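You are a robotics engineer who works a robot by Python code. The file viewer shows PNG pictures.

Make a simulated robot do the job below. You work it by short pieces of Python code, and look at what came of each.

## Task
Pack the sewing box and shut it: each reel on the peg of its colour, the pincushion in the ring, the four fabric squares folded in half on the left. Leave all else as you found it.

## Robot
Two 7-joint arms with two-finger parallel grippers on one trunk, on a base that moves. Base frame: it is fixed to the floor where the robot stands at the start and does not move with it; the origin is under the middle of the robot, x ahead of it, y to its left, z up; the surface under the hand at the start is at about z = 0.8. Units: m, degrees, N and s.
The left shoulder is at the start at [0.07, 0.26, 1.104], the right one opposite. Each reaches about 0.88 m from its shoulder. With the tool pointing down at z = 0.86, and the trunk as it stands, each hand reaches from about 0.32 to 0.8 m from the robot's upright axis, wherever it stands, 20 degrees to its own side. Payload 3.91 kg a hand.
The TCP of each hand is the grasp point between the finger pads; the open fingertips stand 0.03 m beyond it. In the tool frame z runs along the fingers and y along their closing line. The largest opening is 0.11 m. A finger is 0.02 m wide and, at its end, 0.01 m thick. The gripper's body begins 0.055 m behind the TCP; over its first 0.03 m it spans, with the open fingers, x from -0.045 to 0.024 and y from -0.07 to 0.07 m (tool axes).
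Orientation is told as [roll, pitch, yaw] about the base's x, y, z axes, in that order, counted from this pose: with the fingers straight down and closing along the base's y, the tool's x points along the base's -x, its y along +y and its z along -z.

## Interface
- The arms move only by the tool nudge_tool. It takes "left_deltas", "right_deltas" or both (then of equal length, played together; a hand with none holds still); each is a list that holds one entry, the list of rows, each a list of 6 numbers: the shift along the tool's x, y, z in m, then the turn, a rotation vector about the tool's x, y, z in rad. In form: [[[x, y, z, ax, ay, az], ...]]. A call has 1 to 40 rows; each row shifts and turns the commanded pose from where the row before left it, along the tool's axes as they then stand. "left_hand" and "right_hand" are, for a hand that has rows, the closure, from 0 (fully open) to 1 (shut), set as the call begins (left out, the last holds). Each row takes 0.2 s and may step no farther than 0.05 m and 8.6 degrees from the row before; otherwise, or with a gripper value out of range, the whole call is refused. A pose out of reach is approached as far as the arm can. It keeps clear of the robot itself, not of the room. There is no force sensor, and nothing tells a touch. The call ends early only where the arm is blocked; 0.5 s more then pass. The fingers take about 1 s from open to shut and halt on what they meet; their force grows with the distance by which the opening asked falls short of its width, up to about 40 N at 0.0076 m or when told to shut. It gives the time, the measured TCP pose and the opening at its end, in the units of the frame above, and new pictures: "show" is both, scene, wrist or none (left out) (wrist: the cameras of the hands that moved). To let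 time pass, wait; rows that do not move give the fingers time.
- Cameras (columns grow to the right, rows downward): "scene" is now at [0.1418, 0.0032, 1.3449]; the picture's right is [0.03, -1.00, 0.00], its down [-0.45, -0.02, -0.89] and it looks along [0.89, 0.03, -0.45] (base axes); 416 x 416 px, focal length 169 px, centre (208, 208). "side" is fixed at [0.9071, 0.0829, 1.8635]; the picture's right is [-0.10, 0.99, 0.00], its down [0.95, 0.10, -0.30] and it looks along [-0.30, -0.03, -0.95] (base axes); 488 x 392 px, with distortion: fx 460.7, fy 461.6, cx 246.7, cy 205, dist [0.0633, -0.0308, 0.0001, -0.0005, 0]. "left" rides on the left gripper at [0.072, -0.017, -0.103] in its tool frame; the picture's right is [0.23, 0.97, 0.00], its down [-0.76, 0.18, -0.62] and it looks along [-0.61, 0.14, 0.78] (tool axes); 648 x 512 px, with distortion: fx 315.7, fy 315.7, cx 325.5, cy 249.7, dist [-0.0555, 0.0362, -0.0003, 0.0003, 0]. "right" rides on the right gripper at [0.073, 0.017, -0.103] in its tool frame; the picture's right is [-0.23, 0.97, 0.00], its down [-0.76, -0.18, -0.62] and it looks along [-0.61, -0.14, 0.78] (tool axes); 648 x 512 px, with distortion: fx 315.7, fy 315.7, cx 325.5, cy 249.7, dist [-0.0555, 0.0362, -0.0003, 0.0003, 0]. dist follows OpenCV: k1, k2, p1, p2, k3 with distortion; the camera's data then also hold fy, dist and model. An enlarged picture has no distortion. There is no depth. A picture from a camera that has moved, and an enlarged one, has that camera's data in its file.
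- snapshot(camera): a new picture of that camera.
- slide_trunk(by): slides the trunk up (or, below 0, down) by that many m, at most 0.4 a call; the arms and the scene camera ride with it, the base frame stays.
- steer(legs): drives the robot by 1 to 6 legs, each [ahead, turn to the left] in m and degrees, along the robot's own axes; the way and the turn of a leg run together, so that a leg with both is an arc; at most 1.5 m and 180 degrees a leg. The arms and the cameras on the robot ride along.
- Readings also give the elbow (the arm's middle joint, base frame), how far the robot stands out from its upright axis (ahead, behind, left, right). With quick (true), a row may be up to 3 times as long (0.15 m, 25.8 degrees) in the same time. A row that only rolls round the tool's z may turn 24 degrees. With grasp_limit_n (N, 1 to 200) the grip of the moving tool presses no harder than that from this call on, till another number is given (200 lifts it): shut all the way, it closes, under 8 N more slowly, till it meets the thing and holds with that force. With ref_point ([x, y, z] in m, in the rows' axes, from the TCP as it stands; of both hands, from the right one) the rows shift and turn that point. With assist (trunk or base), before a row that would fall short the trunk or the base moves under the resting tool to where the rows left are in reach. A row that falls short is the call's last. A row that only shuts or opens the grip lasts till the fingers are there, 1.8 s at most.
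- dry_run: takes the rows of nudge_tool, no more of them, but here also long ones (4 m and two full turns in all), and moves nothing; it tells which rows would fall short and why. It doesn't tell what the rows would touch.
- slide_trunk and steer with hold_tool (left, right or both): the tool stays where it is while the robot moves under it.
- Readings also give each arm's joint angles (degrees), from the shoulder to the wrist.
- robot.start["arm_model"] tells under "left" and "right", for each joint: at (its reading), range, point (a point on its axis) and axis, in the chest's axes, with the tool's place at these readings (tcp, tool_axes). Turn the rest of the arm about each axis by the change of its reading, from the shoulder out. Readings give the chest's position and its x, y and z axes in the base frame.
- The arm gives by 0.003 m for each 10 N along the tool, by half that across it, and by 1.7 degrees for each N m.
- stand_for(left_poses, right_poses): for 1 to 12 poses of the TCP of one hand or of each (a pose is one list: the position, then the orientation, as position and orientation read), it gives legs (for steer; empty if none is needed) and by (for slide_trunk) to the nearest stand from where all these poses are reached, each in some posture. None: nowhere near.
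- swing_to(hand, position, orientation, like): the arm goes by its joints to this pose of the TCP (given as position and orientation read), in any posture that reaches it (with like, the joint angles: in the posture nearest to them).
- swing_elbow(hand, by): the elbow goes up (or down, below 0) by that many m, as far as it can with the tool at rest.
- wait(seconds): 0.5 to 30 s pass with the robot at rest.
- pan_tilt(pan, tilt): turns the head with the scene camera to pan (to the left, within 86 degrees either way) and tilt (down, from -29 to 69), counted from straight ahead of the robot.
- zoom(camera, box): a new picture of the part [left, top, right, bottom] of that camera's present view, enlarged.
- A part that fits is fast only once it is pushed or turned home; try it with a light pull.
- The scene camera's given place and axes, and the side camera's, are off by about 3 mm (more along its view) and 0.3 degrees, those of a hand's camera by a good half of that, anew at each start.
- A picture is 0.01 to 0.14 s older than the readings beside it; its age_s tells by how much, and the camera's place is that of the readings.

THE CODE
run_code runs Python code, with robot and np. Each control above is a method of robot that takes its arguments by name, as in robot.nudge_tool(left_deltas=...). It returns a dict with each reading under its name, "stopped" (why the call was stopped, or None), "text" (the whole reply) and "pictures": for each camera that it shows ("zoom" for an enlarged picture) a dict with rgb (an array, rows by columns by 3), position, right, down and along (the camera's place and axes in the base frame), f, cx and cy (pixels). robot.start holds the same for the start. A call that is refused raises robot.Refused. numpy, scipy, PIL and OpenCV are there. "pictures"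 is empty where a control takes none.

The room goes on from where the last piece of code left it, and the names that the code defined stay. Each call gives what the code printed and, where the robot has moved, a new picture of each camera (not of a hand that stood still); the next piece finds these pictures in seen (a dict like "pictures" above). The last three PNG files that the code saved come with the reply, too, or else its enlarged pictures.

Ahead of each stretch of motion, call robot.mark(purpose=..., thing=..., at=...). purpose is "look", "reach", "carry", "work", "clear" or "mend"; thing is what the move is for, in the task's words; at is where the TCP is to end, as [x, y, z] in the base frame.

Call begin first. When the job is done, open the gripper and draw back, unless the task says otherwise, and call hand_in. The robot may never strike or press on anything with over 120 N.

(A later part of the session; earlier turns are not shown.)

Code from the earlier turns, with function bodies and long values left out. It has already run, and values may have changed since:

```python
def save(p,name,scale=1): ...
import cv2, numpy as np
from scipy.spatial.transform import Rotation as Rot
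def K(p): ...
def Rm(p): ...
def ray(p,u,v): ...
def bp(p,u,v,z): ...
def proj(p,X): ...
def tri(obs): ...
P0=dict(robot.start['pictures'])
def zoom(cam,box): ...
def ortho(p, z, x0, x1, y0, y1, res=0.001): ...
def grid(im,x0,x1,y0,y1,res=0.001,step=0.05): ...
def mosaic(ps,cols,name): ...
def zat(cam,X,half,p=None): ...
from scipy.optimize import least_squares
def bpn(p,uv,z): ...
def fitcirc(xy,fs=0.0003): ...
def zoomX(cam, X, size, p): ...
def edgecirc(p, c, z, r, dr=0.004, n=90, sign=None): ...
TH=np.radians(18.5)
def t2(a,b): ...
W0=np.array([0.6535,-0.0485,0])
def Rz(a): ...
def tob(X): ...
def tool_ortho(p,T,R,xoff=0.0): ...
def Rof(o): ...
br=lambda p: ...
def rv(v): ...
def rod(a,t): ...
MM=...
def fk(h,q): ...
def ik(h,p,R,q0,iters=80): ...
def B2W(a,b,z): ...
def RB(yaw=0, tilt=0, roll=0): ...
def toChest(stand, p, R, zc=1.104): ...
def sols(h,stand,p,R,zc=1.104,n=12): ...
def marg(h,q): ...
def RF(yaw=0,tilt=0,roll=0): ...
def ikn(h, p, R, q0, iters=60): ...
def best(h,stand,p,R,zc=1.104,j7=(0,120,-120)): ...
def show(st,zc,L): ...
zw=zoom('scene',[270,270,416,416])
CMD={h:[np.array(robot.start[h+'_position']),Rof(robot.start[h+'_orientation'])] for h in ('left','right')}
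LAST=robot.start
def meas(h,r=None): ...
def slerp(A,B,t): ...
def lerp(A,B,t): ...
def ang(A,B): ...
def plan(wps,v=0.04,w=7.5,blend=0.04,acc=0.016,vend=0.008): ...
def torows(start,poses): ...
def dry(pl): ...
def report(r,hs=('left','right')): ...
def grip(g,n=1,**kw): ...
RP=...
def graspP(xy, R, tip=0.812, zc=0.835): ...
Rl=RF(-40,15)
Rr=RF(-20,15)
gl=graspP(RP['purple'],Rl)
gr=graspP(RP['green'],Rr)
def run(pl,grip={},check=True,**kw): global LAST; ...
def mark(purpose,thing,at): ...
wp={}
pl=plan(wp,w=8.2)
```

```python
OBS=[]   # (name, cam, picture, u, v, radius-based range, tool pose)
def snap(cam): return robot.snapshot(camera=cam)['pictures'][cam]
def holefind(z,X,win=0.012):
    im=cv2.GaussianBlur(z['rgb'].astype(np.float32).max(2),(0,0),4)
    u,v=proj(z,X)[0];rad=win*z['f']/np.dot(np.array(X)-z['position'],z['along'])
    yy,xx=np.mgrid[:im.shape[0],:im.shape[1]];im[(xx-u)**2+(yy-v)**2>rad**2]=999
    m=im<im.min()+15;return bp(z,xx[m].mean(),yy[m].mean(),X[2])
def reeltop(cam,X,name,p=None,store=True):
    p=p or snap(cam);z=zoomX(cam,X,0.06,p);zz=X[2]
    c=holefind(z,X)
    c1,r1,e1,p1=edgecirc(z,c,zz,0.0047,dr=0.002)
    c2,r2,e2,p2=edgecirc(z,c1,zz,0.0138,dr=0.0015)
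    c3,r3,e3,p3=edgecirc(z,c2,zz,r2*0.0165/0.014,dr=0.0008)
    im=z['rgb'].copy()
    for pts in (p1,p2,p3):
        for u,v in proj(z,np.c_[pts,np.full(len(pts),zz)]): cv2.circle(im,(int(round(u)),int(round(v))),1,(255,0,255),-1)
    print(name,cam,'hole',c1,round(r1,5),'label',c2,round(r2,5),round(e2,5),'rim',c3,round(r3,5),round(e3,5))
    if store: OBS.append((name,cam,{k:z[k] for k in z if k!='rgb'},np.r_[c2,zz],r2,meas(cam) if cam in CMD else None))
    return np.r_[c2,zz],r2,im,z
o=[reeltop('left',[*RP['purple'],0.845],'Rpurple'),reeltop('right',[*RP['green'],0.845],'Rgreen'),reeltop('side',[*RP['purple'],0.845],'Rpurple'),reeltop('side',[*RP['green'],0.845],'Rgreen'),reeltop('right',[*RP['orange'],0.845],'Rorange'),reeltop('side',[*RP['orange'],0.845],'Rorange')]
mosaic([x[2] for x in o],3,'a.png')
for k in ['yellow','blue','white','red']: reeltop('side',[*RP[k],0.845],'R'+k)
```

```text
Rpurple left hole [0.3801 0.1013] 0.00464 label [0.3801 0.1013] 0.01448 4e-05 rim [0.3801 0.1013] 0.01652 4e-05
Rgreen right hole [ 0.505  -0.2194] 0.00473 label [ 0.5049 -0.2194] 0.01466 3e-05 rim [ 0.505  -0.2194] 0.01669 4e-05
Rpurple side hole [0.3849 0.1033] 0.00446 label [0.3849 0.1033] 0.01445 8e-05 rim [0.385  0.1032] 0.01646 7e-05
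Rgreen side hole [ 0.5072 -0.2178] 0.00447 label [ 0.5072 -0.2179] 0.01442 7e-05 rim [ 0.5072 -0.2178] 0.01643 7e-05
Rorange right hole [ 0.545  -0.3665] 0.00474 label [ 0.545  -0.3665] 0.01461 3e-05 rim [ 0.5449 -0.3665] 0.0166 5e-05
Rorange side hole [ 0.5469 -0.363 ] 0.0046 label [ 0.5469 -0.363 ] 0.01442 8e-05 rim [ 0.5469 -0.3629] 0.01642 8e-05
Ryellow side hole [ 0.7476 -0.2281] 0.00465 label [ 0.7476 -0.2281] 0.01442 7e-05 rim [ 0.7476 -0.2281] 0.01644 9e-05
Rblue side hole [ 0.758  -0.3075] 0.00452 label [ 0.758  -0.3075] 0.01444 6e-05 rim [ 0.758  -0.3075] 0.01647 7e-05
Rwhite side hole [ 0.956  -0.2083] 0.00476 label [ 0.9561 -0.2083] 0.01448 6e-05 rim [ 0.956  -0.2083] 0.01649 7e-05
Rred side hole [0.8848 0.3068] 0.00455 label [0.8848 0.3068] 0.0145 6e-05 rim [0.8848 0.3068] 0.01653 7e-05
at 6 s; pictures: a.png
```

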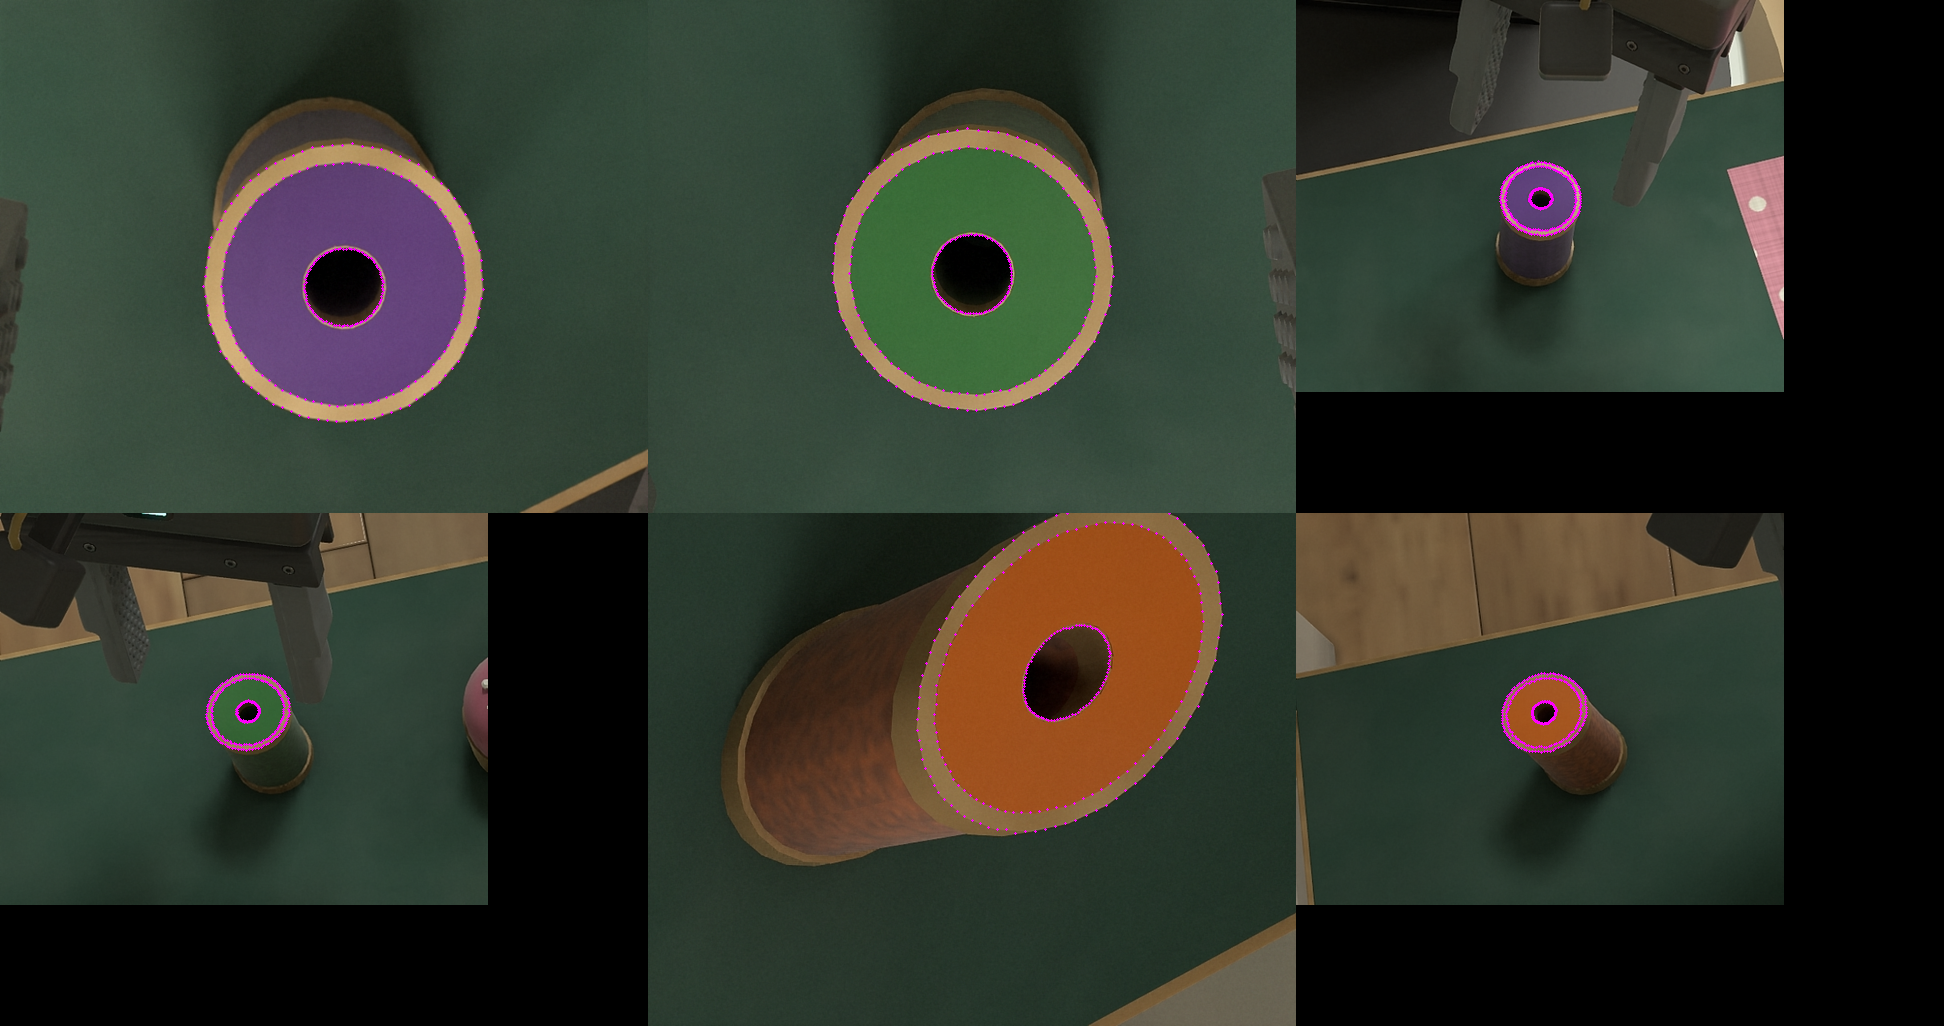

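```python
RP['purple']=np.array([0.3812,0.1018]);RP['green']=np.array([0.5053,-0.2194])
gl=graspP(RP['purple'],Rl);gr=graspP(RP['green'],Rr)
pl=plan({'left':[(gl,Rl)],'right':[(gr,Rr)]},v=0.025)
r=run(pl)
o=[reeltop('left',[*RP['purple'],0.845],'Rpurple'),reeltop('right',[*RP['green'],0.845],'Rgreen')]
r=grip({'left':0,'right':0},grasp_limit_n=18)
o+=[reeltop('left',[*RP['purple'],0.845],'Hpurple'),reeltop('right',[*RP['green'],0.845],'Hgreen')]
def camframe(X,r,z,r0=0.0145):
    o=np.array(z['position']);return o+(X-o)*r0/r
for h,x in (('left',o[2]),('right',o[3])):
    p,R=meas(h);print(h,'reel top in tool',R.T@(camframe(x[0],x[1],x[3])-p))
mosaic([x[2] for x in o],2,'a.png')
```

```text
left box [-0.2121  0.23    0.8411] err mm [-0.3 -0.1  0.1] deg 0.19 w 0.0598 q [115.4, 5.8, -123.9, 139.1, -54.4, -18.8, 13.3] elb [-0.12  0.38  1.25]
right box [-0.1963 -0.1146  0.8404] err mm [ 0.  -0.1 -0.6] deg 0.42 w 0.0605 q [111.1, 28.5, -123.8, 120.3, -60.9, -10.6, -1.1] elb [-0.36 -0.27  1.21]
t 7.3 base [-0.0008, 0.001, 0.0] chest z 1.1031 stopped None
Rpurple left hole [0.3796 0.1012] 0.00471 label [0.3796 0.1013] 0.01455 3e-05 rim [0.3802 0.1013] 0.01691 0.00021
Rgreen right hole [ 0.5041 -0.2197] 0.00487 label [ 0.5041 -0.2197] 0.01485 3e-05 rim [ 0.5046 -0.2199] 0.01719 0.0002
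left box [-0.2116  0.2295  0.8417] err mm [ 0.3 -0.4  0.7] deg 0.14 w 0.0317 q [115.5, 6.0, -123.8, 139.0, -54.4, -18.6, 13.2] elb [-0.12  0.38  1.25]
right box [-0.1958 -0.1146  0.8412] err mm [0.5 0.1 0.2] deg 0.22 w 0.0317 q [111.1, 28.6, -123.7, 120.2, -60.9, -10.3, -1.2] elb [-0.36 -0.27  1.21]
t 9.3 base [-0.0008, 0.001, 0.0] chest z 1.1031 stopped None
Hpurple left hole [0.3803 0.1013] 0.00468 label [0.3803 0.1013] 0.01453 3e-05 rim [0.381  0.1014] 0.01695 0.00018
Hgreen right hole [ 0.5047 -0.218 ] 0.00492 label [ 0.5048 -0.218 ] 0.01476 3e-05 rim [ 0.5054 -0.2182] 0.01715 0.00015
left reel top in tool [ 0.0015  0.0005 -0.0032]
right reel top in tool [ 0.0028 -0.0009 -0.0053]
at 9 s; pictures: scene, right, left, side, a.png
```

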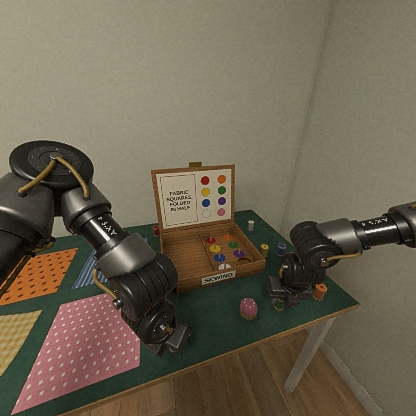

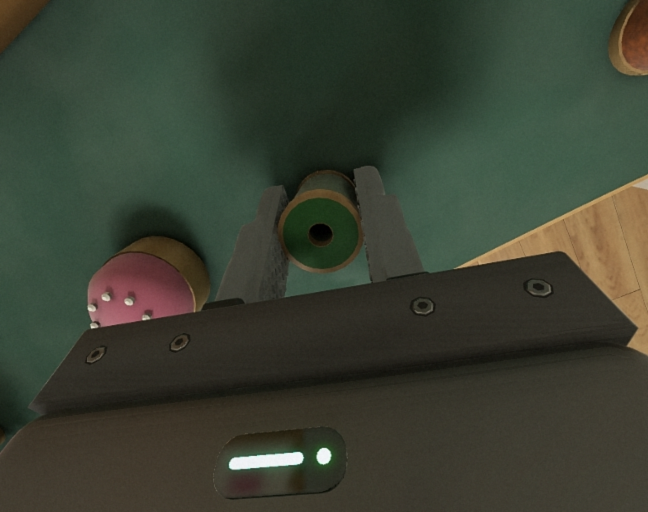

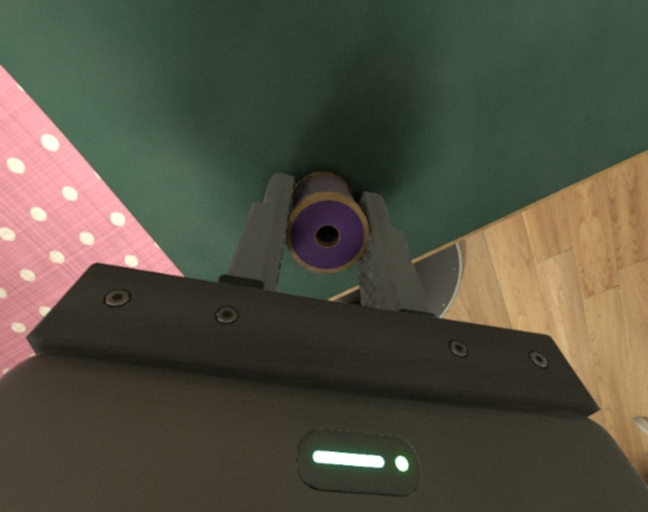

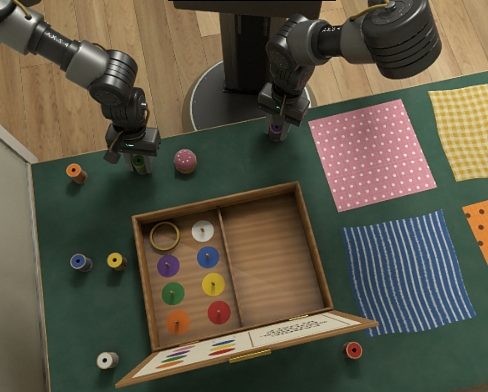

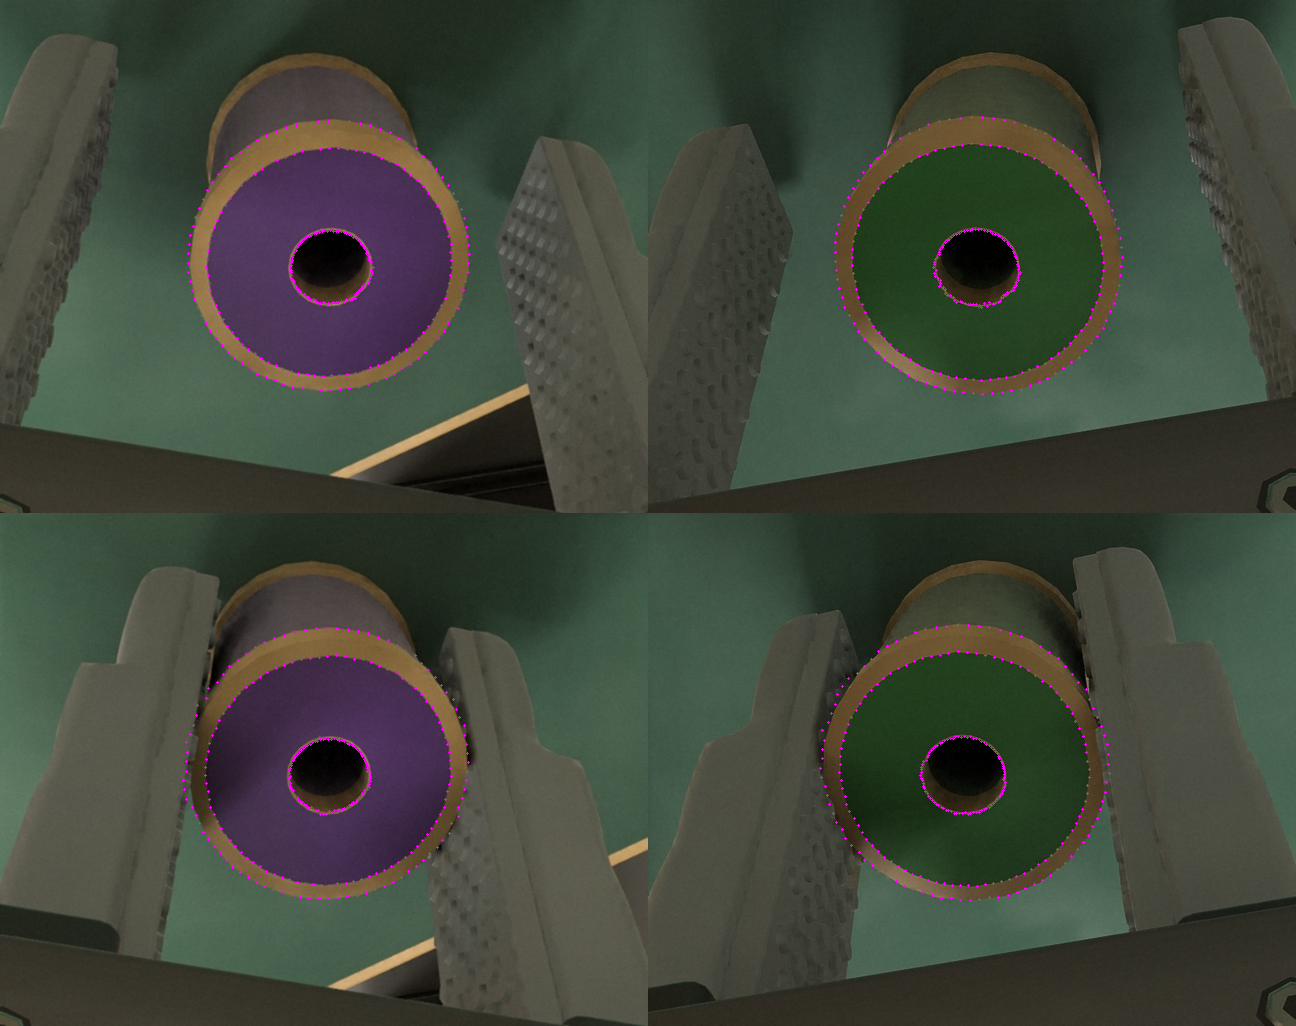

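```python
HOLD={}
for h,x in (('left',o[2]),('right',o[3])):
    p,R=meas(h);HOLD[h]=dict(top=R.T@(camframe(x[0],x[1],x[3])-p),dz=p[2]-0.8)
GRID={'white':(0,0),'blue':(0.064,0),'yellow':(0.128,0),'red':(0.192,0),'purple':(0.064,-0.093),'green':(0.128,-0.093),'orange':(0.192,-0.093),'ring':(-0.003,-0.093)}
D=np.array([0.131,0,0])
Rr2=RF(-5,15);Rl2=RF(-50,15)
pr=B2W(0.115,-0.093,0.925)-D;pl_=B2W(-0.01,0.21,0.925)-D
pl=plan({'left':[(gl+[0,0,0.075],Rl),(pl_,Rl2)],'right':[(gr+[0,0,0.075],Rr),(pr,Rr2)]},v=[0.03,0.04],blend=0.03)
mark('carry','green reel',pr+D)
r=run(pl)
r=robot.steer(legs=[[0.131,0]]);LAST=r;print(r['text'])
for h in CMD: CMD[h]=list(meas(h))
```

```text
left box [-0.1336  0.2513  0.9258] err mm [ 0.7 -0.1  0.8] deg 0.28 w 0.0317 q [124.9, 23.9, -120.9, 131.0, -53.3, 0.4, -18.2] elb [-0.13  0.5   1.3 ]
right box [-0.0092 -0.0518  0.9247] err mm [ 0.1 -0.3 -0.3] deg 0.28 w 0.0317 q [112.7, 7.0, -121.5, 74.7, -59.0, 16.4, -32.8] elb [-0.29 -0.15  1.24]
t 11.7 base [-0.0008, 0.001, 0.0] chest z 1.104 stopped None
time_s: 13.3
left_position: [0.5795, 0.1475, 0.9248]
left_orientation: [0.2, 14.8, 148.8]
left_gripper_width: 0.0317
left_joint angles: [124.9, 23.9, -120.9, 131.1, -53.3, 0.3, -18.1]
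left_elbow: [0.503, 0.389, 1.295]
right_position: [0.7941, -0.1006, 0.9239]
right_orientation: [0.1, 15.0, -166.6]
right_gripper_width: 0.0317
right_joint angles: [112.7, 7.0, -121.5, 74.5, -59.0, 16.7, -32.9]
right_elbow: [0.557, -0.28, 1.235]
trunk travel left (down, up): [-0.614, 0.326]
robot x, y, heading: [0.1328, 0.0006, 0.2]
stands out: [0.73, 0.28, 0.46, 0.36]
chest position: [0.1331, 0.0001, 1.1039]
chest axes: [[1.0, 0.0001, -0.0015], [-0.0001, 1.0, 0.0], [0.0015, 0.0, 1.0]]
head pan, tilt: [2.0, 26.9]
at 13 s; pictures: scene, right, left, side
```

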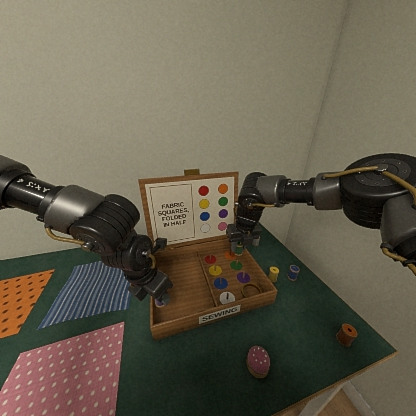

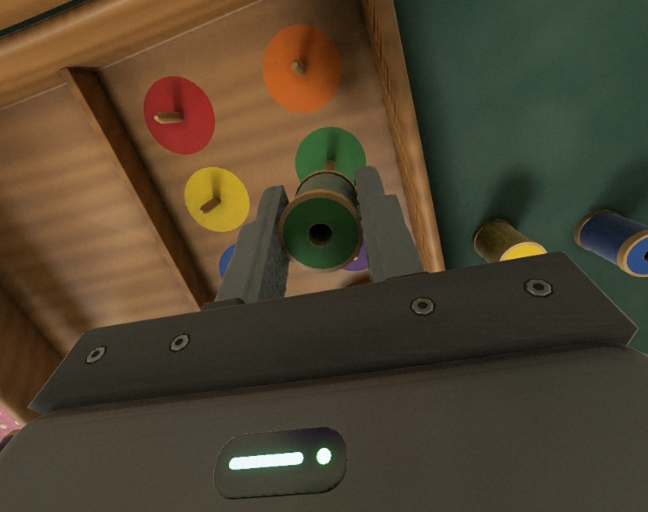

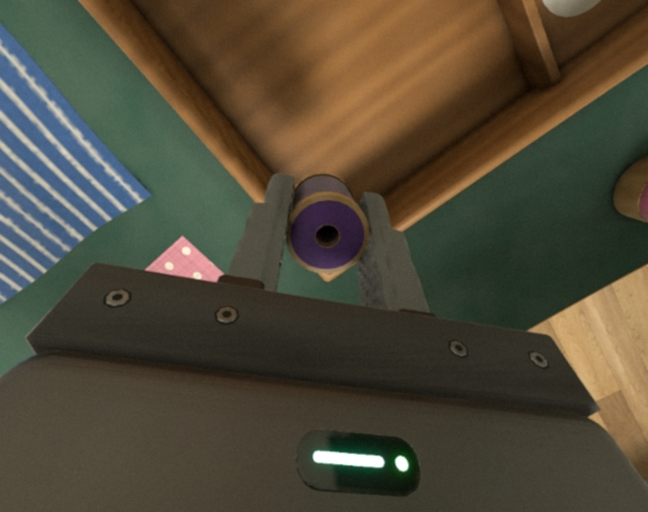

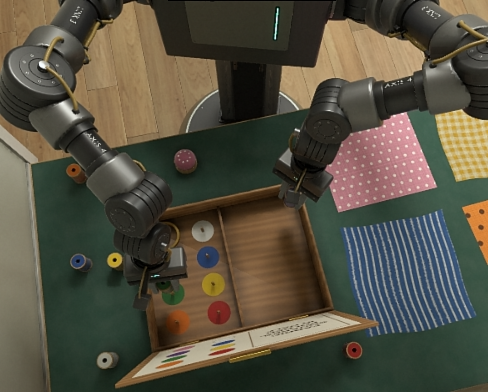

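```python
def discs(cam,names,p=None,z0=0.8065):
    p=p or snap(cam);out={};ims=[]
    for k in names:
        X=B2W(*GRID[k],z0);z=zoomX(cam,X,0.085,p)
        c,r,e,pts=edgecirc(z,X,z0,0.026,dr=0.006)
        d=np.abs(np.linalg.norm(pts-c,axis=1)-r);fr=(d<0.0003).mean()
        im=z['rgb'].copy()
        for u,v in proj(z,np.c_[pts,np.full(len(pts),z0)]): cv2.circle(im,(int(round(u)),int(round(v))),2,(255,0,255),-1)
        ims.append(im[::2,::2]);out[k]=(c,r,fr);print(' disc',k,c,'box',tob([*c,0])[:2],round(r,5),'inl %.2f'%fr)
    return out,ims,p
def gridfit(out,p,z0=0.8065):
    ks=[k for k in out if out[k][2]>0.45]
    G=np.array([GRID[k] for k in ks]);C=np.array([out[k][0] for k in ks]);o=np.array(p['position'])
    s=0.026/np.median([out[k][1] for k in ks])
    if len(ks)>=3:
        f=lambda q:((G@Rz(q[2])[:2,:2].T+q[:2])-(o[:2]+(C-o[:2])*q[3])).ravel()
        q=least_squares(f,[*W0[:2],TH,1]).x;print(' grid scale',q[3],'radius scale',s,'angle',np.degrees(q[2]),'res',np.abs(f(q)).max());s=(q[3]+s)/2;th=q[2]
    else: th=TH
    C2=o[:2]+(C-o[:2])*s;t=(C2-G@Rz(th)[:2,:2].T).mean(0);z=o[2]+(z0-o[2])*s
    print(' white peg at',t,'floor z',round(z,4))
    return lambda k:np.r_[t+Rz(th)[:2,:2]@np.array(GRID[k]),z]
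def aim(h,k,names):
    p=snap(h);P,R=meas(h)
    X,r,im,z=reeltop(h,P+R@HOLD[h]['top'],'H'+k,p,store=False);top=camframe(X,r,z)
    print(' top in tool',R.T@(top-P),'was',HOLD[h]['top'])
    out,ims,_=discs(h,names,p);peg=gridfit(out,p)(k)
    mosaic(ims+[im[::2,::2]],3,'a.png')
    d=peg+[0,0,0.045]-top;print(' shift to seat',d,'TCP z then',P[2]+d[2],'by table',0.8065+HOLD[h]['dz'])
    return d
d=aim('right','green',['green','orange','red','yellow'])
```

```text
Hgreen right hole [ 0.7951 -0.0992] 0.00475 label [ 0.7951 -0.0991] 0.01452 4e-05 rim [ 0.7952 -0.0991] 0.0165 4e-05
 top in tool [ 0.0029 -0.0011 -0.0054] was [ 0.0028 -0.0009 -0.0053]
 disc green [ 0.8024 -0.0972] box [ 0.1257 -0.0935] 0.026 inl 0.68
 disc orange [ 0.8633 -0.0769] box [ 0.1899 -0.0935] 0.02601 inl 1.00
 disc red [0.8338 0.0118] box [ 0.1901 -0.0001] 0.02611 inl 1.00
 disc yellow [ 0.7728 -0.0085] box [0.1258 0.0001] 0.02609 inl 1.00
 grid scale 0.9949695240597385 radius scale 0.9981120755617293 angle 18.418237460286253 res 7.288014450979041e-05
 white peg at [ 0.6516 -0.0494] floor z 0.8073
 shift to seat [ 0.0073  0.002  -0.0776] TCP z then 0.8463393717008274 by table 0.8476999999999999
at 13 s; pictures: a.png
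```

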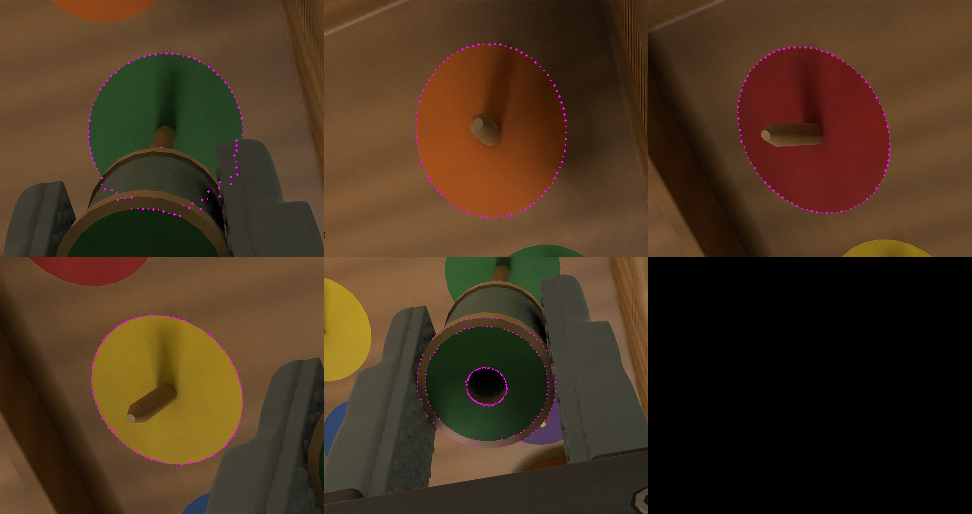

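```python
def seat(h,k,d,extra={}):
    p,R=CMD[h];e=p+d+[0,0,0.0005]
    mark('carry',k+' reel',e)
    pl=plan({h:[(e+[0,0,0.047],R),(e+[0,0,0.022],R),(e,R)]},v=[0.025,0.009,0.012],blend=[0.008,0.002,0.002],vend=0.004)
    r=run(pl)
    P,Rr_=meas(h);X,rr,im,z=reeltop(h,P+Rr_@HOLD[h]['top'],'S'+k,store=False);top=camframe(X,rr,z)
    print(' top in tool',Rr_.T@(top-P),'was',HOLD[h]['top'],'top',tob(top))
seat('right','green',d)
```

```text
right box [ 0.1233 -0.0941  0.8491] err mm [-1.1  0.   2.3] deg 0.22 w 0.0317 q [104.7, 5.8, -123.4, 71.3, -54.8, 11.2, -34.0] elb [-0.15 -0.19  1.18]
t 15.1 base [0.1327, 0.0006, 0.2] chest z 1.1041 stopped None
Sgreen right hole [ 0.8011 -0.097 ] 0.00483 label [ 0.8013 -0.097 ] 0.01452 3e-05 rim [ 0.8018 -0.0971] 0.01683 0.00019
 top in tool [ 0.0029 -0.0013 -0.0054] was [ 0.0028 -0.0009 -0.0053] top [ 0.1248 -0.0929  0.8551]
at 15 s; pictures: scene, right, side, 126_zoom.png
```

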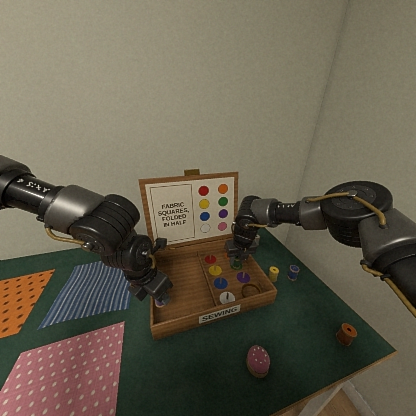

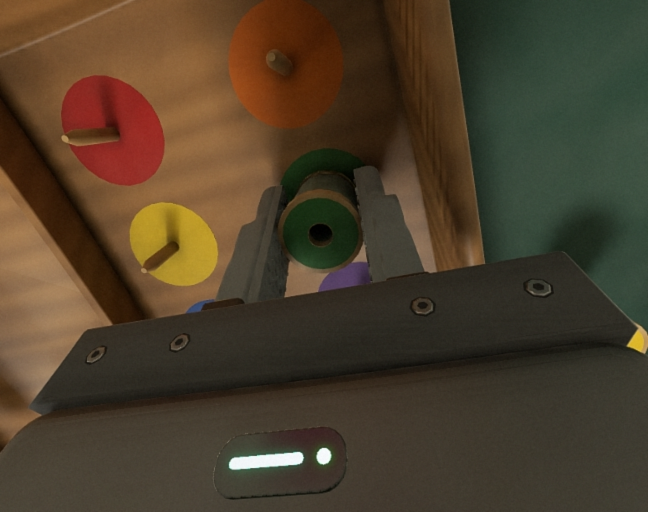

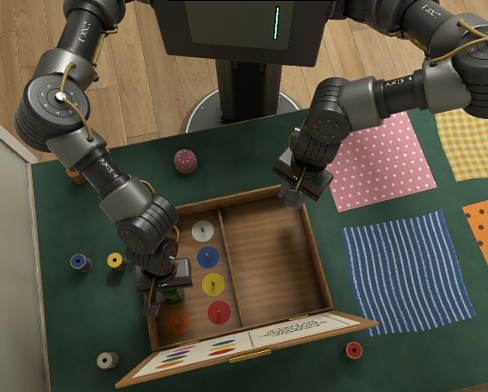

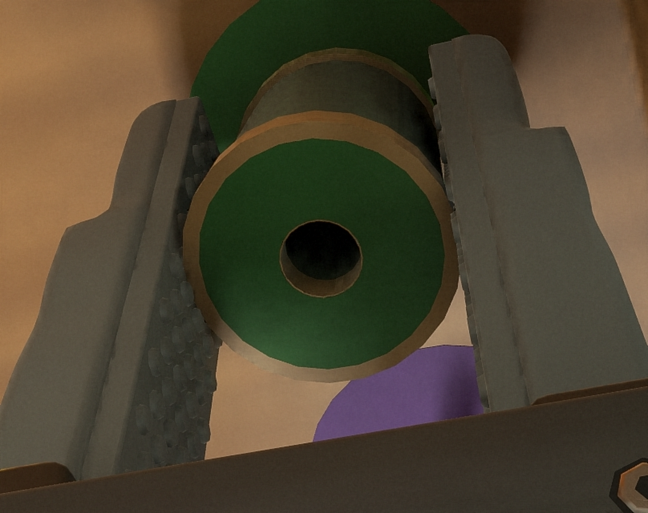

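```python
FLOOR=0.808
def hover(h,k,R,z=0.92,back=0.008):
    # TCP pose with the held reel a little short of its peg
    t=R@HOLD[h]['top'];c=B2W(*GRID[k],0)+np.array([-0.002,-0.001,0])
    u=R[:,0].copy();u[2]=0;u/=np.linalg.norm(u)
    e=c-t-u*back;e[2]=z;return e
def pre(g,R,up=0.06): return g-R[:,2]*0.02+[0,0,up]
mark('clear','green reel',CMD['right'][0]+[0,0,0.07])
grip({'right':0.047})
Ro=RF(30,25);go=graspP(RP['orange'],Ro,tip=0.813)
Rp=RF(-60,15);hp=hover('left','purple',Rp)
p,R=CMD['right'];L0=tuple(CMD['left'])
up=(p+[0,0,0.075]-R[:,2]*0.01,R);E=(pre(go,Ro),Ro)
pl=plan({'right':[up,lerp(up,E,0.5),E],'left':[L0,lerp(L0,(hp,Rp),0.35),(hp,Rp)]},v=[0.03,0.045,0.045],blend=0.03)
mark('carry','purple reel',hp)
r=run(pl)
d=aim('left','purple',['purple','blue','orange'])
o=reeltop('right',[*RP['orange'],0.846],'Rorange');print(camframe(o[0],o[1],o[3]))
```

```text
right box [ 0.1236 -0.0942  0.8475] err mm [-0.8  0.   0.7] deg 0.22 w 0.0467 q [104.6, 5.9, -123.4, 71.4, -54.7, 11.1, -34.0] elb [-0.15 -0.19  1.18]
t 15.6 base [0.1327, 0.0006, 0.2] chest z 1.1039 stopped None
right box [-0.213 -0.271  0.919] err mm [-1.3  0.   0.7] deg 0.32 w 0.0467 q [129.4, 77.7, -122.4, 134.5, -63.8, 6.3, -80.3] elb [-0.52 -0.43  1.16]
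left box [ 0.056  -0.0856  0.9204] err mm [-1.7 -0.6  0.4] deg 0.41 w 0.0317 q [113.3, -17.2, -123.0, 62.8, -50.7, 26.9, -42.2] elb [-0.06  0.2   1.23]
t 18.7 base [0.1327, 0.0006, 0.2] chest z 1.1039 stopped None
Hpurple left hole [ 0.7338 -0.1125] 0.0048 label [ 0.734  -0.1126] 0.01451 4e-05 rim [ 0.7345 -0.113 ] 0.017 0.00013
 top in tool [ 0.0015  0.0004 -0.0033] was [ 0.0015  0.0005 -0.0032]
 disc purple [ 0.7383 -0.1177] box [ 0.0584 -0.0925] 0.02575 inl 0.68
 disc blue [ 0.7107 -0.0293] box [0.0603 0.    ] 0.02425 inl 0.34
 disc orange [ 0.8589 -0.0776] box [ 0.1855 -0.0927] 0.02571 inl 0.76
 white peg at [ 0.6479 -0.0498] floor z 0.8041
 shift to seat [ 0.0041 -0.0051 -0.0749] TCP z then 0.8455177689933961 by table 0.8482
Rorange right hole [ 0.5431 -0.3642] 0.00473 label [ 0.5431 -0.3642] 0.01459 3e-05 rim [ 0.5432 -0.3642] 0.01663 5e-05
[ 0.5432 -0.3642  0.8472]
at 19 s; pictures: scene, right, left, side, a.png
```

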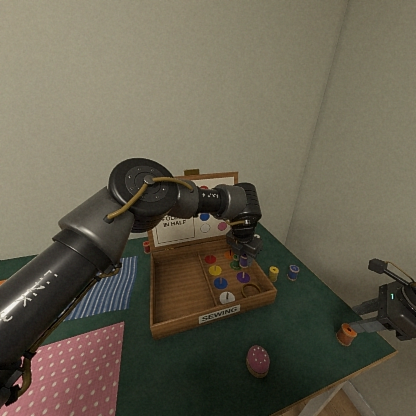

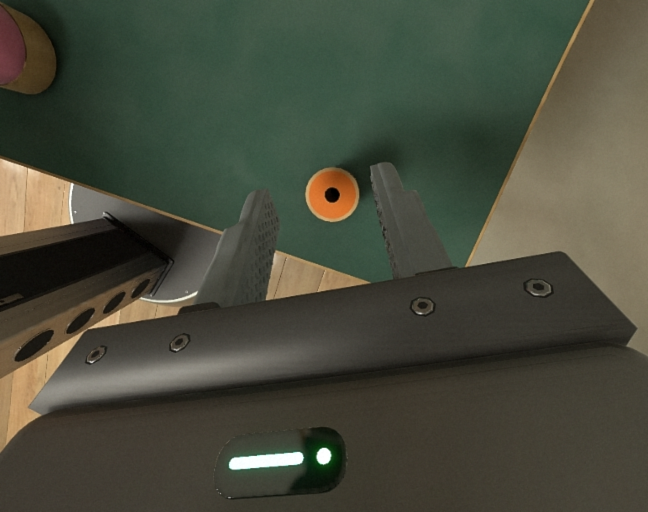

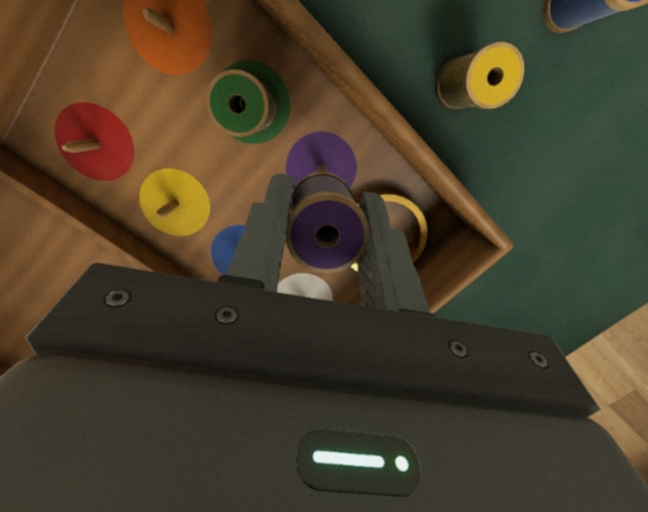

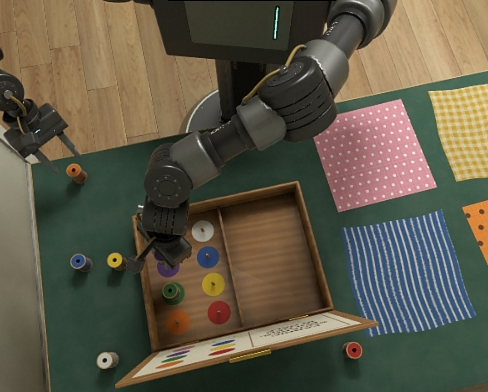

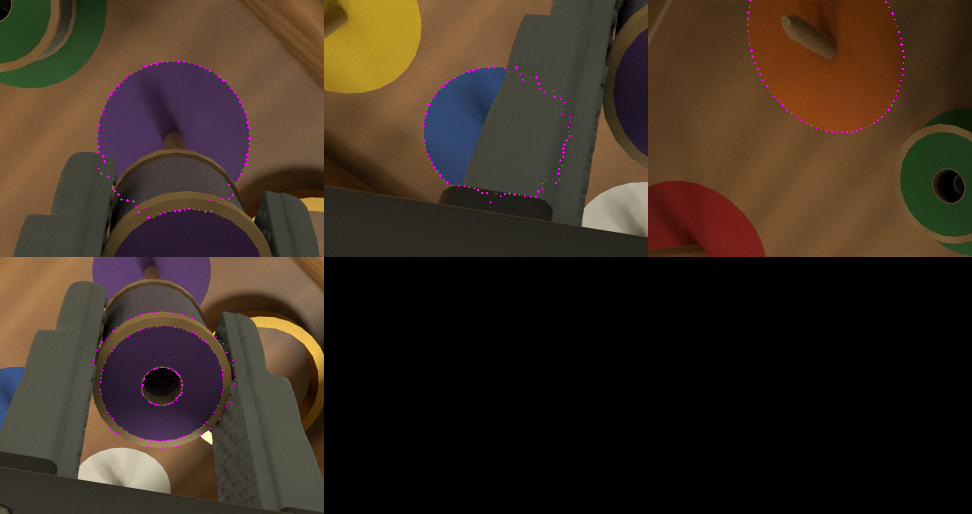

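```python
d=aim('left','purple',['purple','yellow','red','orange'])
og=reeltop('left',B2W(0.123,-0.093,0.852),'Sgreen',store=False);print('green top',tob(camframe(og[0],og[1],og[3])))
```

```text
Hpurple left hole [ 0.7338 -0.1125] 0.00479 label [ 0.734  -0.1126] 0.0145 3e-05 rim [ 0.7345 -0.1129] 0.01699 0.00014
 top in tool [ 0.0015  0.0004 -0.0033] was [ 0.0015  0.0005 -0.0032]
 disc purple [ 0.7383 -0.1177] box [ 0.0584 -0.0925] 0.02576 inl 0.66
 disc yellow [ 0.7694 -0.0099] box [ 0.1222 -0.0001] 0.02579 inl 1.00
 disc red [0.8297 0.01  ] box [ 0.1856 -0.0005] 0.02573 inl 1.00
 disc orange [ 0.8589 -0.0776] box [ 0.1855 -0.0928] 0.02573 inl 0.70
 grid scale 1.0069409809972931 radius scale 1.009978953354592 angle 18.384422653180316 res 0.00013596092074001642
 white peg at [ 0.6479 -0.0494] floor z 0.8045
 shift to seat [ 0.004  -0.0049 -0.0744] TCP z then 0.8460154294672476 by table 0.8482
Sgreen left hole [ 0.7981 -0.0967] 0.00469 label [ 0.7981 -0.0967] 0.01449 3e-05 rim [ 0.7981 -0.0968] 0.01653 5e-05
green top [ 0.1219 -0.0916  0.8519]
at 19 s; pictures: a.png
```

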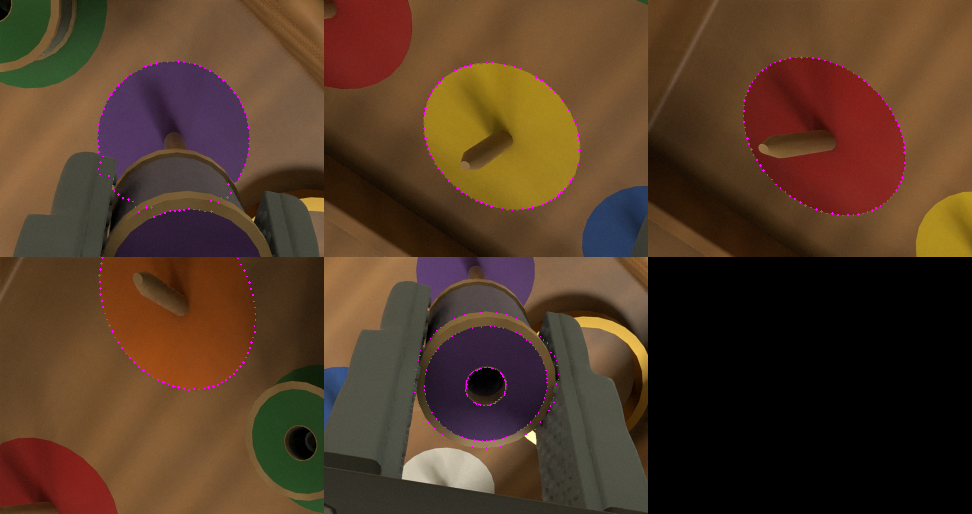

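```python
def seat(h,k,d,other=None):
    p,R=CMD[h];e=p+d+[0,0,0.002]
    mark('carry',k+' reel',e)
    wp={h:[(e+[0,0,0.047],R),(e+[0,0,0.022],R),(e,R)]}
    if other:
        oh,E=other;S=tuple(CMD[oh]);f=np.cumsum([np.linalg.norm(p-wp[h][0][0]),0.025,0.022]);f/=f[-1]
        wp[oh]=[lerp(S,E,t) for t in f]
    pl=plan(wp,v=[0.025,0.009,0.012],blend=[0.008,0.002,0.002],vend=0.004)
    r=run(pl)
    P,Rr_=meas(h);X,rr,im,z=reeltop(h,P+Rr_@HOLD[h]['top'],'S'+k,store=False);top=camframe(X,rr,z)
    print(' top in tool',Rr_.T@(top-P),'was',HOLD[h]['top'],'top',tob(top))
go=graspP([0.5438,-0.3642],Ro,tip=0.813)
seat('left','purple',d,('right',(go,Ro)))
```

```text
left box [ 0.0593 -0.0908  0.8492] err mm [-1.1  0.4  1.6] deg 0.33 w 0.0317 q [103.1, -18.0, -121.3, 57.7, -52.9, 19.2, -47.5] elb [-0.05  0.19  1.17]
right box [-0.2075 -0.2663  0.8409] err mm [-1.  -0.9  0.7] deg 0.26 w 0.0467 q [110.9, 76.6, -121.0, 131.8, -53.7, -5.5, -86.9] elb [-0.5  -0.44  1.13]
t 20.7 base [0.1327, 0.0006, 0.2] chest z 1.104 stopped None
Spurple left hole [ 0.7385 -0.1166] 0.00477 label [ 0.7386 -0.1167] 0.01449 4e-05 rim [ 0.7392 -0.1169] 0.01691 0.00018
 top in tool [ 0.0015  0.0006 -0.0031] was [ 0.0015  0.0005 -0.0032] top [ 0.059  -0.0917  0.8526]
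at 21 s; pictures: scene, right, left, side, 150_zoom.png
```

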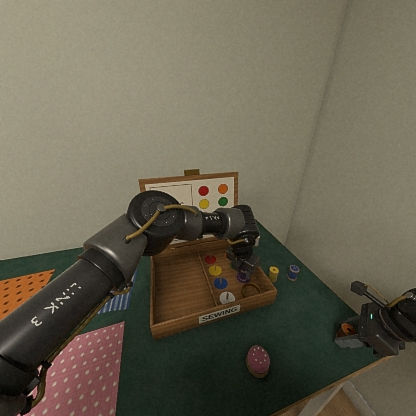

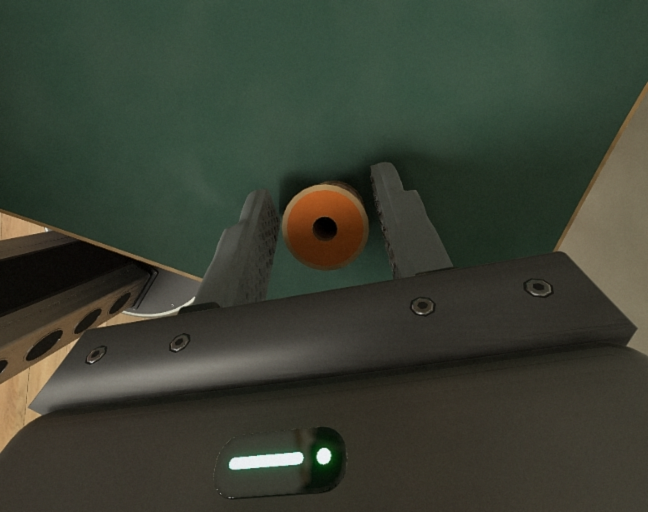

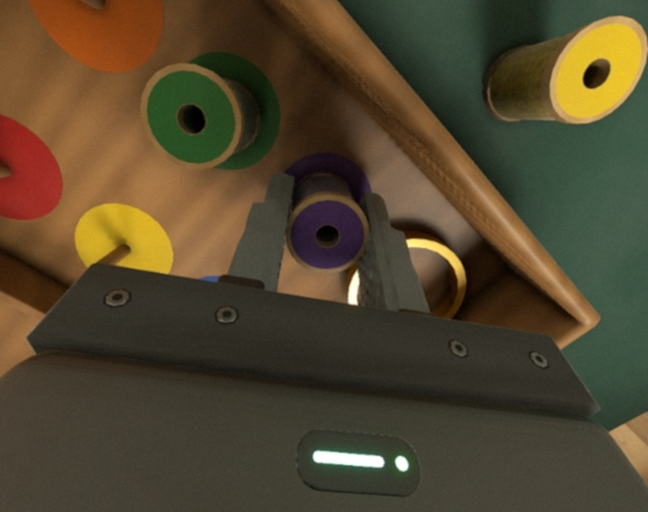

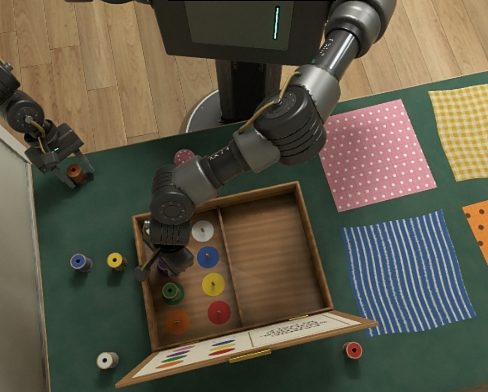

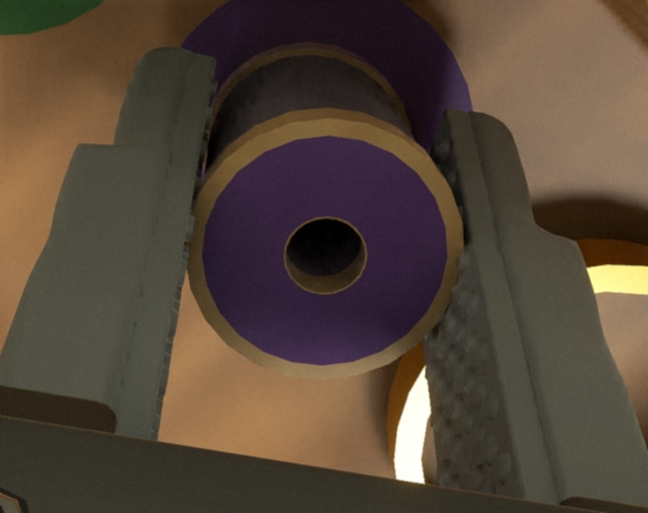

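```python
mark('reach','orange reel',go)
r=grip({'left':0.047,'right':0})
def takehold(h,k):
    P,R=meas(h);X,rr,im,z=reeltop(h,np.r_[(P+R[:,2]*-0.004)[:2],0.846],'H'+k);top=camframe(X,rr,z)
    HOLD[h]=dict(top=R.T@(top-P),dz=P[2]-0.8);print(' hold',HOLD[h])
takehold('right','orange')

def ikp(h,p,R,q0,j3=-122):
    q,e=ik(h,p,R,q0);lo,hi=MM[h]['rng'].T
    for it in range(4):
        P,Rq,pts,axs=fk(h,q);J=np.vstack([np.cross(axs,P-pts).T,0.25*axs.T]);n=np.linalg.svd(J)[2][-1]
        if abs(n[2])<0.05: break
        st=np.clip((j3-q[2])/n[2],-8,8)
        if abs(st)<0.5: break
        q2,e2=ik(h,p,R,np.clip(q+st*n,lo,hi),10)
        if e2<1e-3: q,e=q2,e2
        else: break
    return q,e
def boxpts(x,y,z,n=(3,5,3)): return np.stack(np.meshgrid(np.linspace(*x,n[0]),np.linspace(*y,n[1]),np.linspace(*z,n[2])),-1).reshape(-1,3)
def handpts(h,w=0.047):
    cy=-0.017 if h=='left' else 0.017
    return np.vstack([boxpts((-0.045,0.024),(-0.066,0.066),(-0.105,-0.055),(4,9,3)),boxpts((-0.065,-0.045),(-0.025,0.025),(-0.115,-0.07),(2,3,3)),boxpts((0.055,0.1),(cy-0.022,cy+0.022),(-0.135,-0.088),(3,3,3))])
def fingerpts(w): return np.vstack([boxpts((-0.01,0.01),(s*w/2,s*(w/2+0.01)),(0,0.03),(2,2,3)) for s in(1,-1)]+[boxpts((-0.012,0.012),(s*w/2,s*(w/2+0.016)),(-0.055,0),(2,2,4)) for s in(1,-1)])
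def spheres(h,q,Rc,oc):
    P,R,pts,axs=fk(h,q);S=[]
    for t in np.linspace(0,1,6): S.append((*(pts[3]*(1-t)+pts[4]*t),0.052))
    S.append((*pts[3],0.075))
    for t in np.linspace(0.3,1,4): S.append((*(pts[1]*(1-t)+pts[3]*t),0.06))
    for t in(-0.03,0.03): S.append((*(pts[4]+axs[4]*t),0.052));S.append((*(pts[5]+axs[5]*t*0.7),0.05))
    for z in(-0.15,-0.12): S.append((*(P+R[:,2]*z),0.045))
    S=np.array(S);H=handpts(h)@R.T+P
    S=np.vstack([S,np.c_[H,np.zeros(len(H))]]);S[:,:3]=S[:,:3]@Rc.T+oc;return S
def tobn(X): return (X-W0)@Rz(TH)
def sdbox(X,lo,hi):
    c=(np.array(lo)+hi)/2;hf=(np.array(hi)-lo)/2;d=np.abs(X-c)-hf
    return np.linalg.norm(np.maximum(d,0),axis=1)+np.minimum(d.max(1),0)
LID=[98.2]
def sdlid(Xb,lid=None):
    a=np.radians(lid if lid is not None else LID[0]);u=np.array([-np.cos(a),np.sin(a)]);n=np.array([np.sin(a),np.cos(a)])
    d=Xb[:,[0,2]]-[0.244,0.861];L=np.c_[d@u,Xb[:,1],d@n]
    return np.minimum(sdbox(L,(0,-0.1475,0),(0.303,0.2425,0.012)),sdbox(L,(0.3,0.017,0),(0.324,0.077,0.012)))
def sdwalls(Xb):
    return np.min([sdbox(Xb,lo,hi) for lo,hi in [((-0.054,-0.1475,0.7),(-0.046,0.2425,0.86)),((0.236,-0.1475,0.7),(0.244,0.2425,0.86)),((-0.054,-0.1475,0.7),(0.244,-0.1395,0.86)),((-0.054,0.2345,0.7),(0.244,0.2425,0.86)),((-0.054,0.043,0.7),(0.244,0.049,0.826))]],0)
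def chest(r=None):
    r=r or LAST;return np.array(r['chest axes']).T,np.array(r['chest position'])
def sim(pl,w=0.047,base=None,q0=None,quiet=False):
    Rc,oc=base or chest();q={h:np.array(q0[h] if q0 else LAST[h+'_joint angles'],float) for h in CMD};n=len(next(iter(pl.values())));res=[]
    for i in range(n):
        S={};row={}
        for h in CMD:
            p,R=pl[h][i] if h in pl else CMD[h]
            q[h],e=ikp(h,Rc.T@(p-oc),Rc.T@R,q[h]);S[h]=spheres(h,q[h],Rc,oc);Xb=tobn(S[h][:,:3]);Fb=tobn(fingerpts(w)@R.T+p)
            row[h+' lid']=min((sdlid(Xb)-S[h][:,3]).min(),sdlid(Fb).min());row[h+' body-wall']=(sdwalls(Xb)-S[h][:,3]).min();row[h+' finger-wall']=sdwalls(Fb).min()
            row[h+' body z']=(Xb[:,2]-S[h][:,3]).min();row[h+' margin']=marg(h,q[h]) if e<1e-3 else -1
        A,B=S['left'],S['right'];row['arms']=(np.linalg.norm(A[:,None,:3]-B[None,:,:3],axis=2)-A[:,None,3]-B[None,:,3]).min()
        res.append(row)
    out={k:(round(float(min(r[k] for r in res)),3),int(np.argmin([r[k] for r in res]))) for k in res[0]}
    if not quiet: print(n,'rows',out,{h:np.round(q[h]) for h in q})
    return out,q
Rred=RF(-92,30);gred=graspP([0.8815,0.3062],Rred,tip=0.814)
Ro2=RF(0,25);ho=hover('right','orange',Ro2)
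p,R=CMD['left'];pR,RR=CMD['right']
wl=[(p+[0,0,0.08]-R[:,2]*0.01,R),(B2W(0.11,0.2,0.94),RF(-70,22)),(B2W(0.2,0.36,0.94),RF(-85,28)),(B2W(0.325,0.36,0.93),Rred),(gred+B2W(0,0.03,0.055)-W0,Rred)]
upR=(pR+[0,0,0.085],RR)
wr=[upR,lerp(upR,(ho,Ro2),0.45),lerp(upR,(ho,Ro2),0.75),lerp(upR,(ho,Ro2),0.92),(ho,Ro2)]
pl=plan({'left':wl,'right':wr},v=[0.03,0.045,0.045,0.04,0.025],blend=[0.03,0.06,0.06,0.04,0.02])
sim(pl);dry(pl)
sim({'left':[(gred,Rred)],'right':[(ho+[0,0,-0.07],Ro2)]},q0=sim(pl,quiet=True)[1])
```

```text
left box [ 0.0593 -0.091   0.8481] err mm [-1.   0.2  0.5] deg 0.38 w 0.0467 q [103.1, -18.0, -121.5, 57.7, -52.7, 19.2, -47.9] elb [-0.05  0.19  1.17]
right box [-0.2074 -0.2658  0.8403] err mm [-1.  -0.4  0.1] deg 0.26 w 0.0311 q [110.8, 76.6, -121.0, 131.8, -53.6, -5.6, -86.9] elb [-0.5  -0.44  1.13]
t 22.0 base [0.1327, 0.0006, 0.2] chest z 1.1039 stopped None
Horange right hole [ 0.5422 -0.3628] 0.0043 label [ 0.5416 -0.3629] 0.01464 4e-05 rim [ 0.5416 -0.3628] 0.01664 5e-05
 hold {'top': array([ 0.0057, -0.0019, -0.0049]), 'dz': np.float64(0.0403)}
20 rows {'left lid': (0.044, 19), 'left body-wall': (0.049, 0), 'left finger-wall': (0.017, 0), 'left body z': (0.904, 0), 'left margin': (5.028, 0), 'right lid': (0.038, 19), 'right body-wall': (0.091, 19), 'right finger-wall': (0.029, 17), 'right body z': (0.886, 0), 'right margin': (9.973, 2), 'arms': (0.199, 0)} {'left': array([  97.,   18., -136.,   23.,  -46.,   68., -130.]), 'right': array([ 109.,    5., -122.,   65.,  -51.,   12.,  -42.])}
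dry {'left': 20, 'right': 20} every row is in reach
1 rows {'left lid': (0.031, 0), 'left body-wall': (0.055, 0), 'left finger-wall': (0.048, 0), 'left body z': (0.865, 0), 'left margin': (11.455, 0), 'right lid': (0.028, 0), 'right body-wall': (0.021, 0), 'right finger-wall': (0.005, 0), 'right body z': (0.881, 0), 'right margin': (25.0, 0), 'arms': (0.298, 0)} {'left': array([  90.,   15., -136.,   18.,  -39.,   67., -125.]), 'right': array([ 101.,    5., -122.,   63.,  -48.,    6.,  -43.])}
at 22 s; pictures: scene, right, left, side, 154_zoom.png
```

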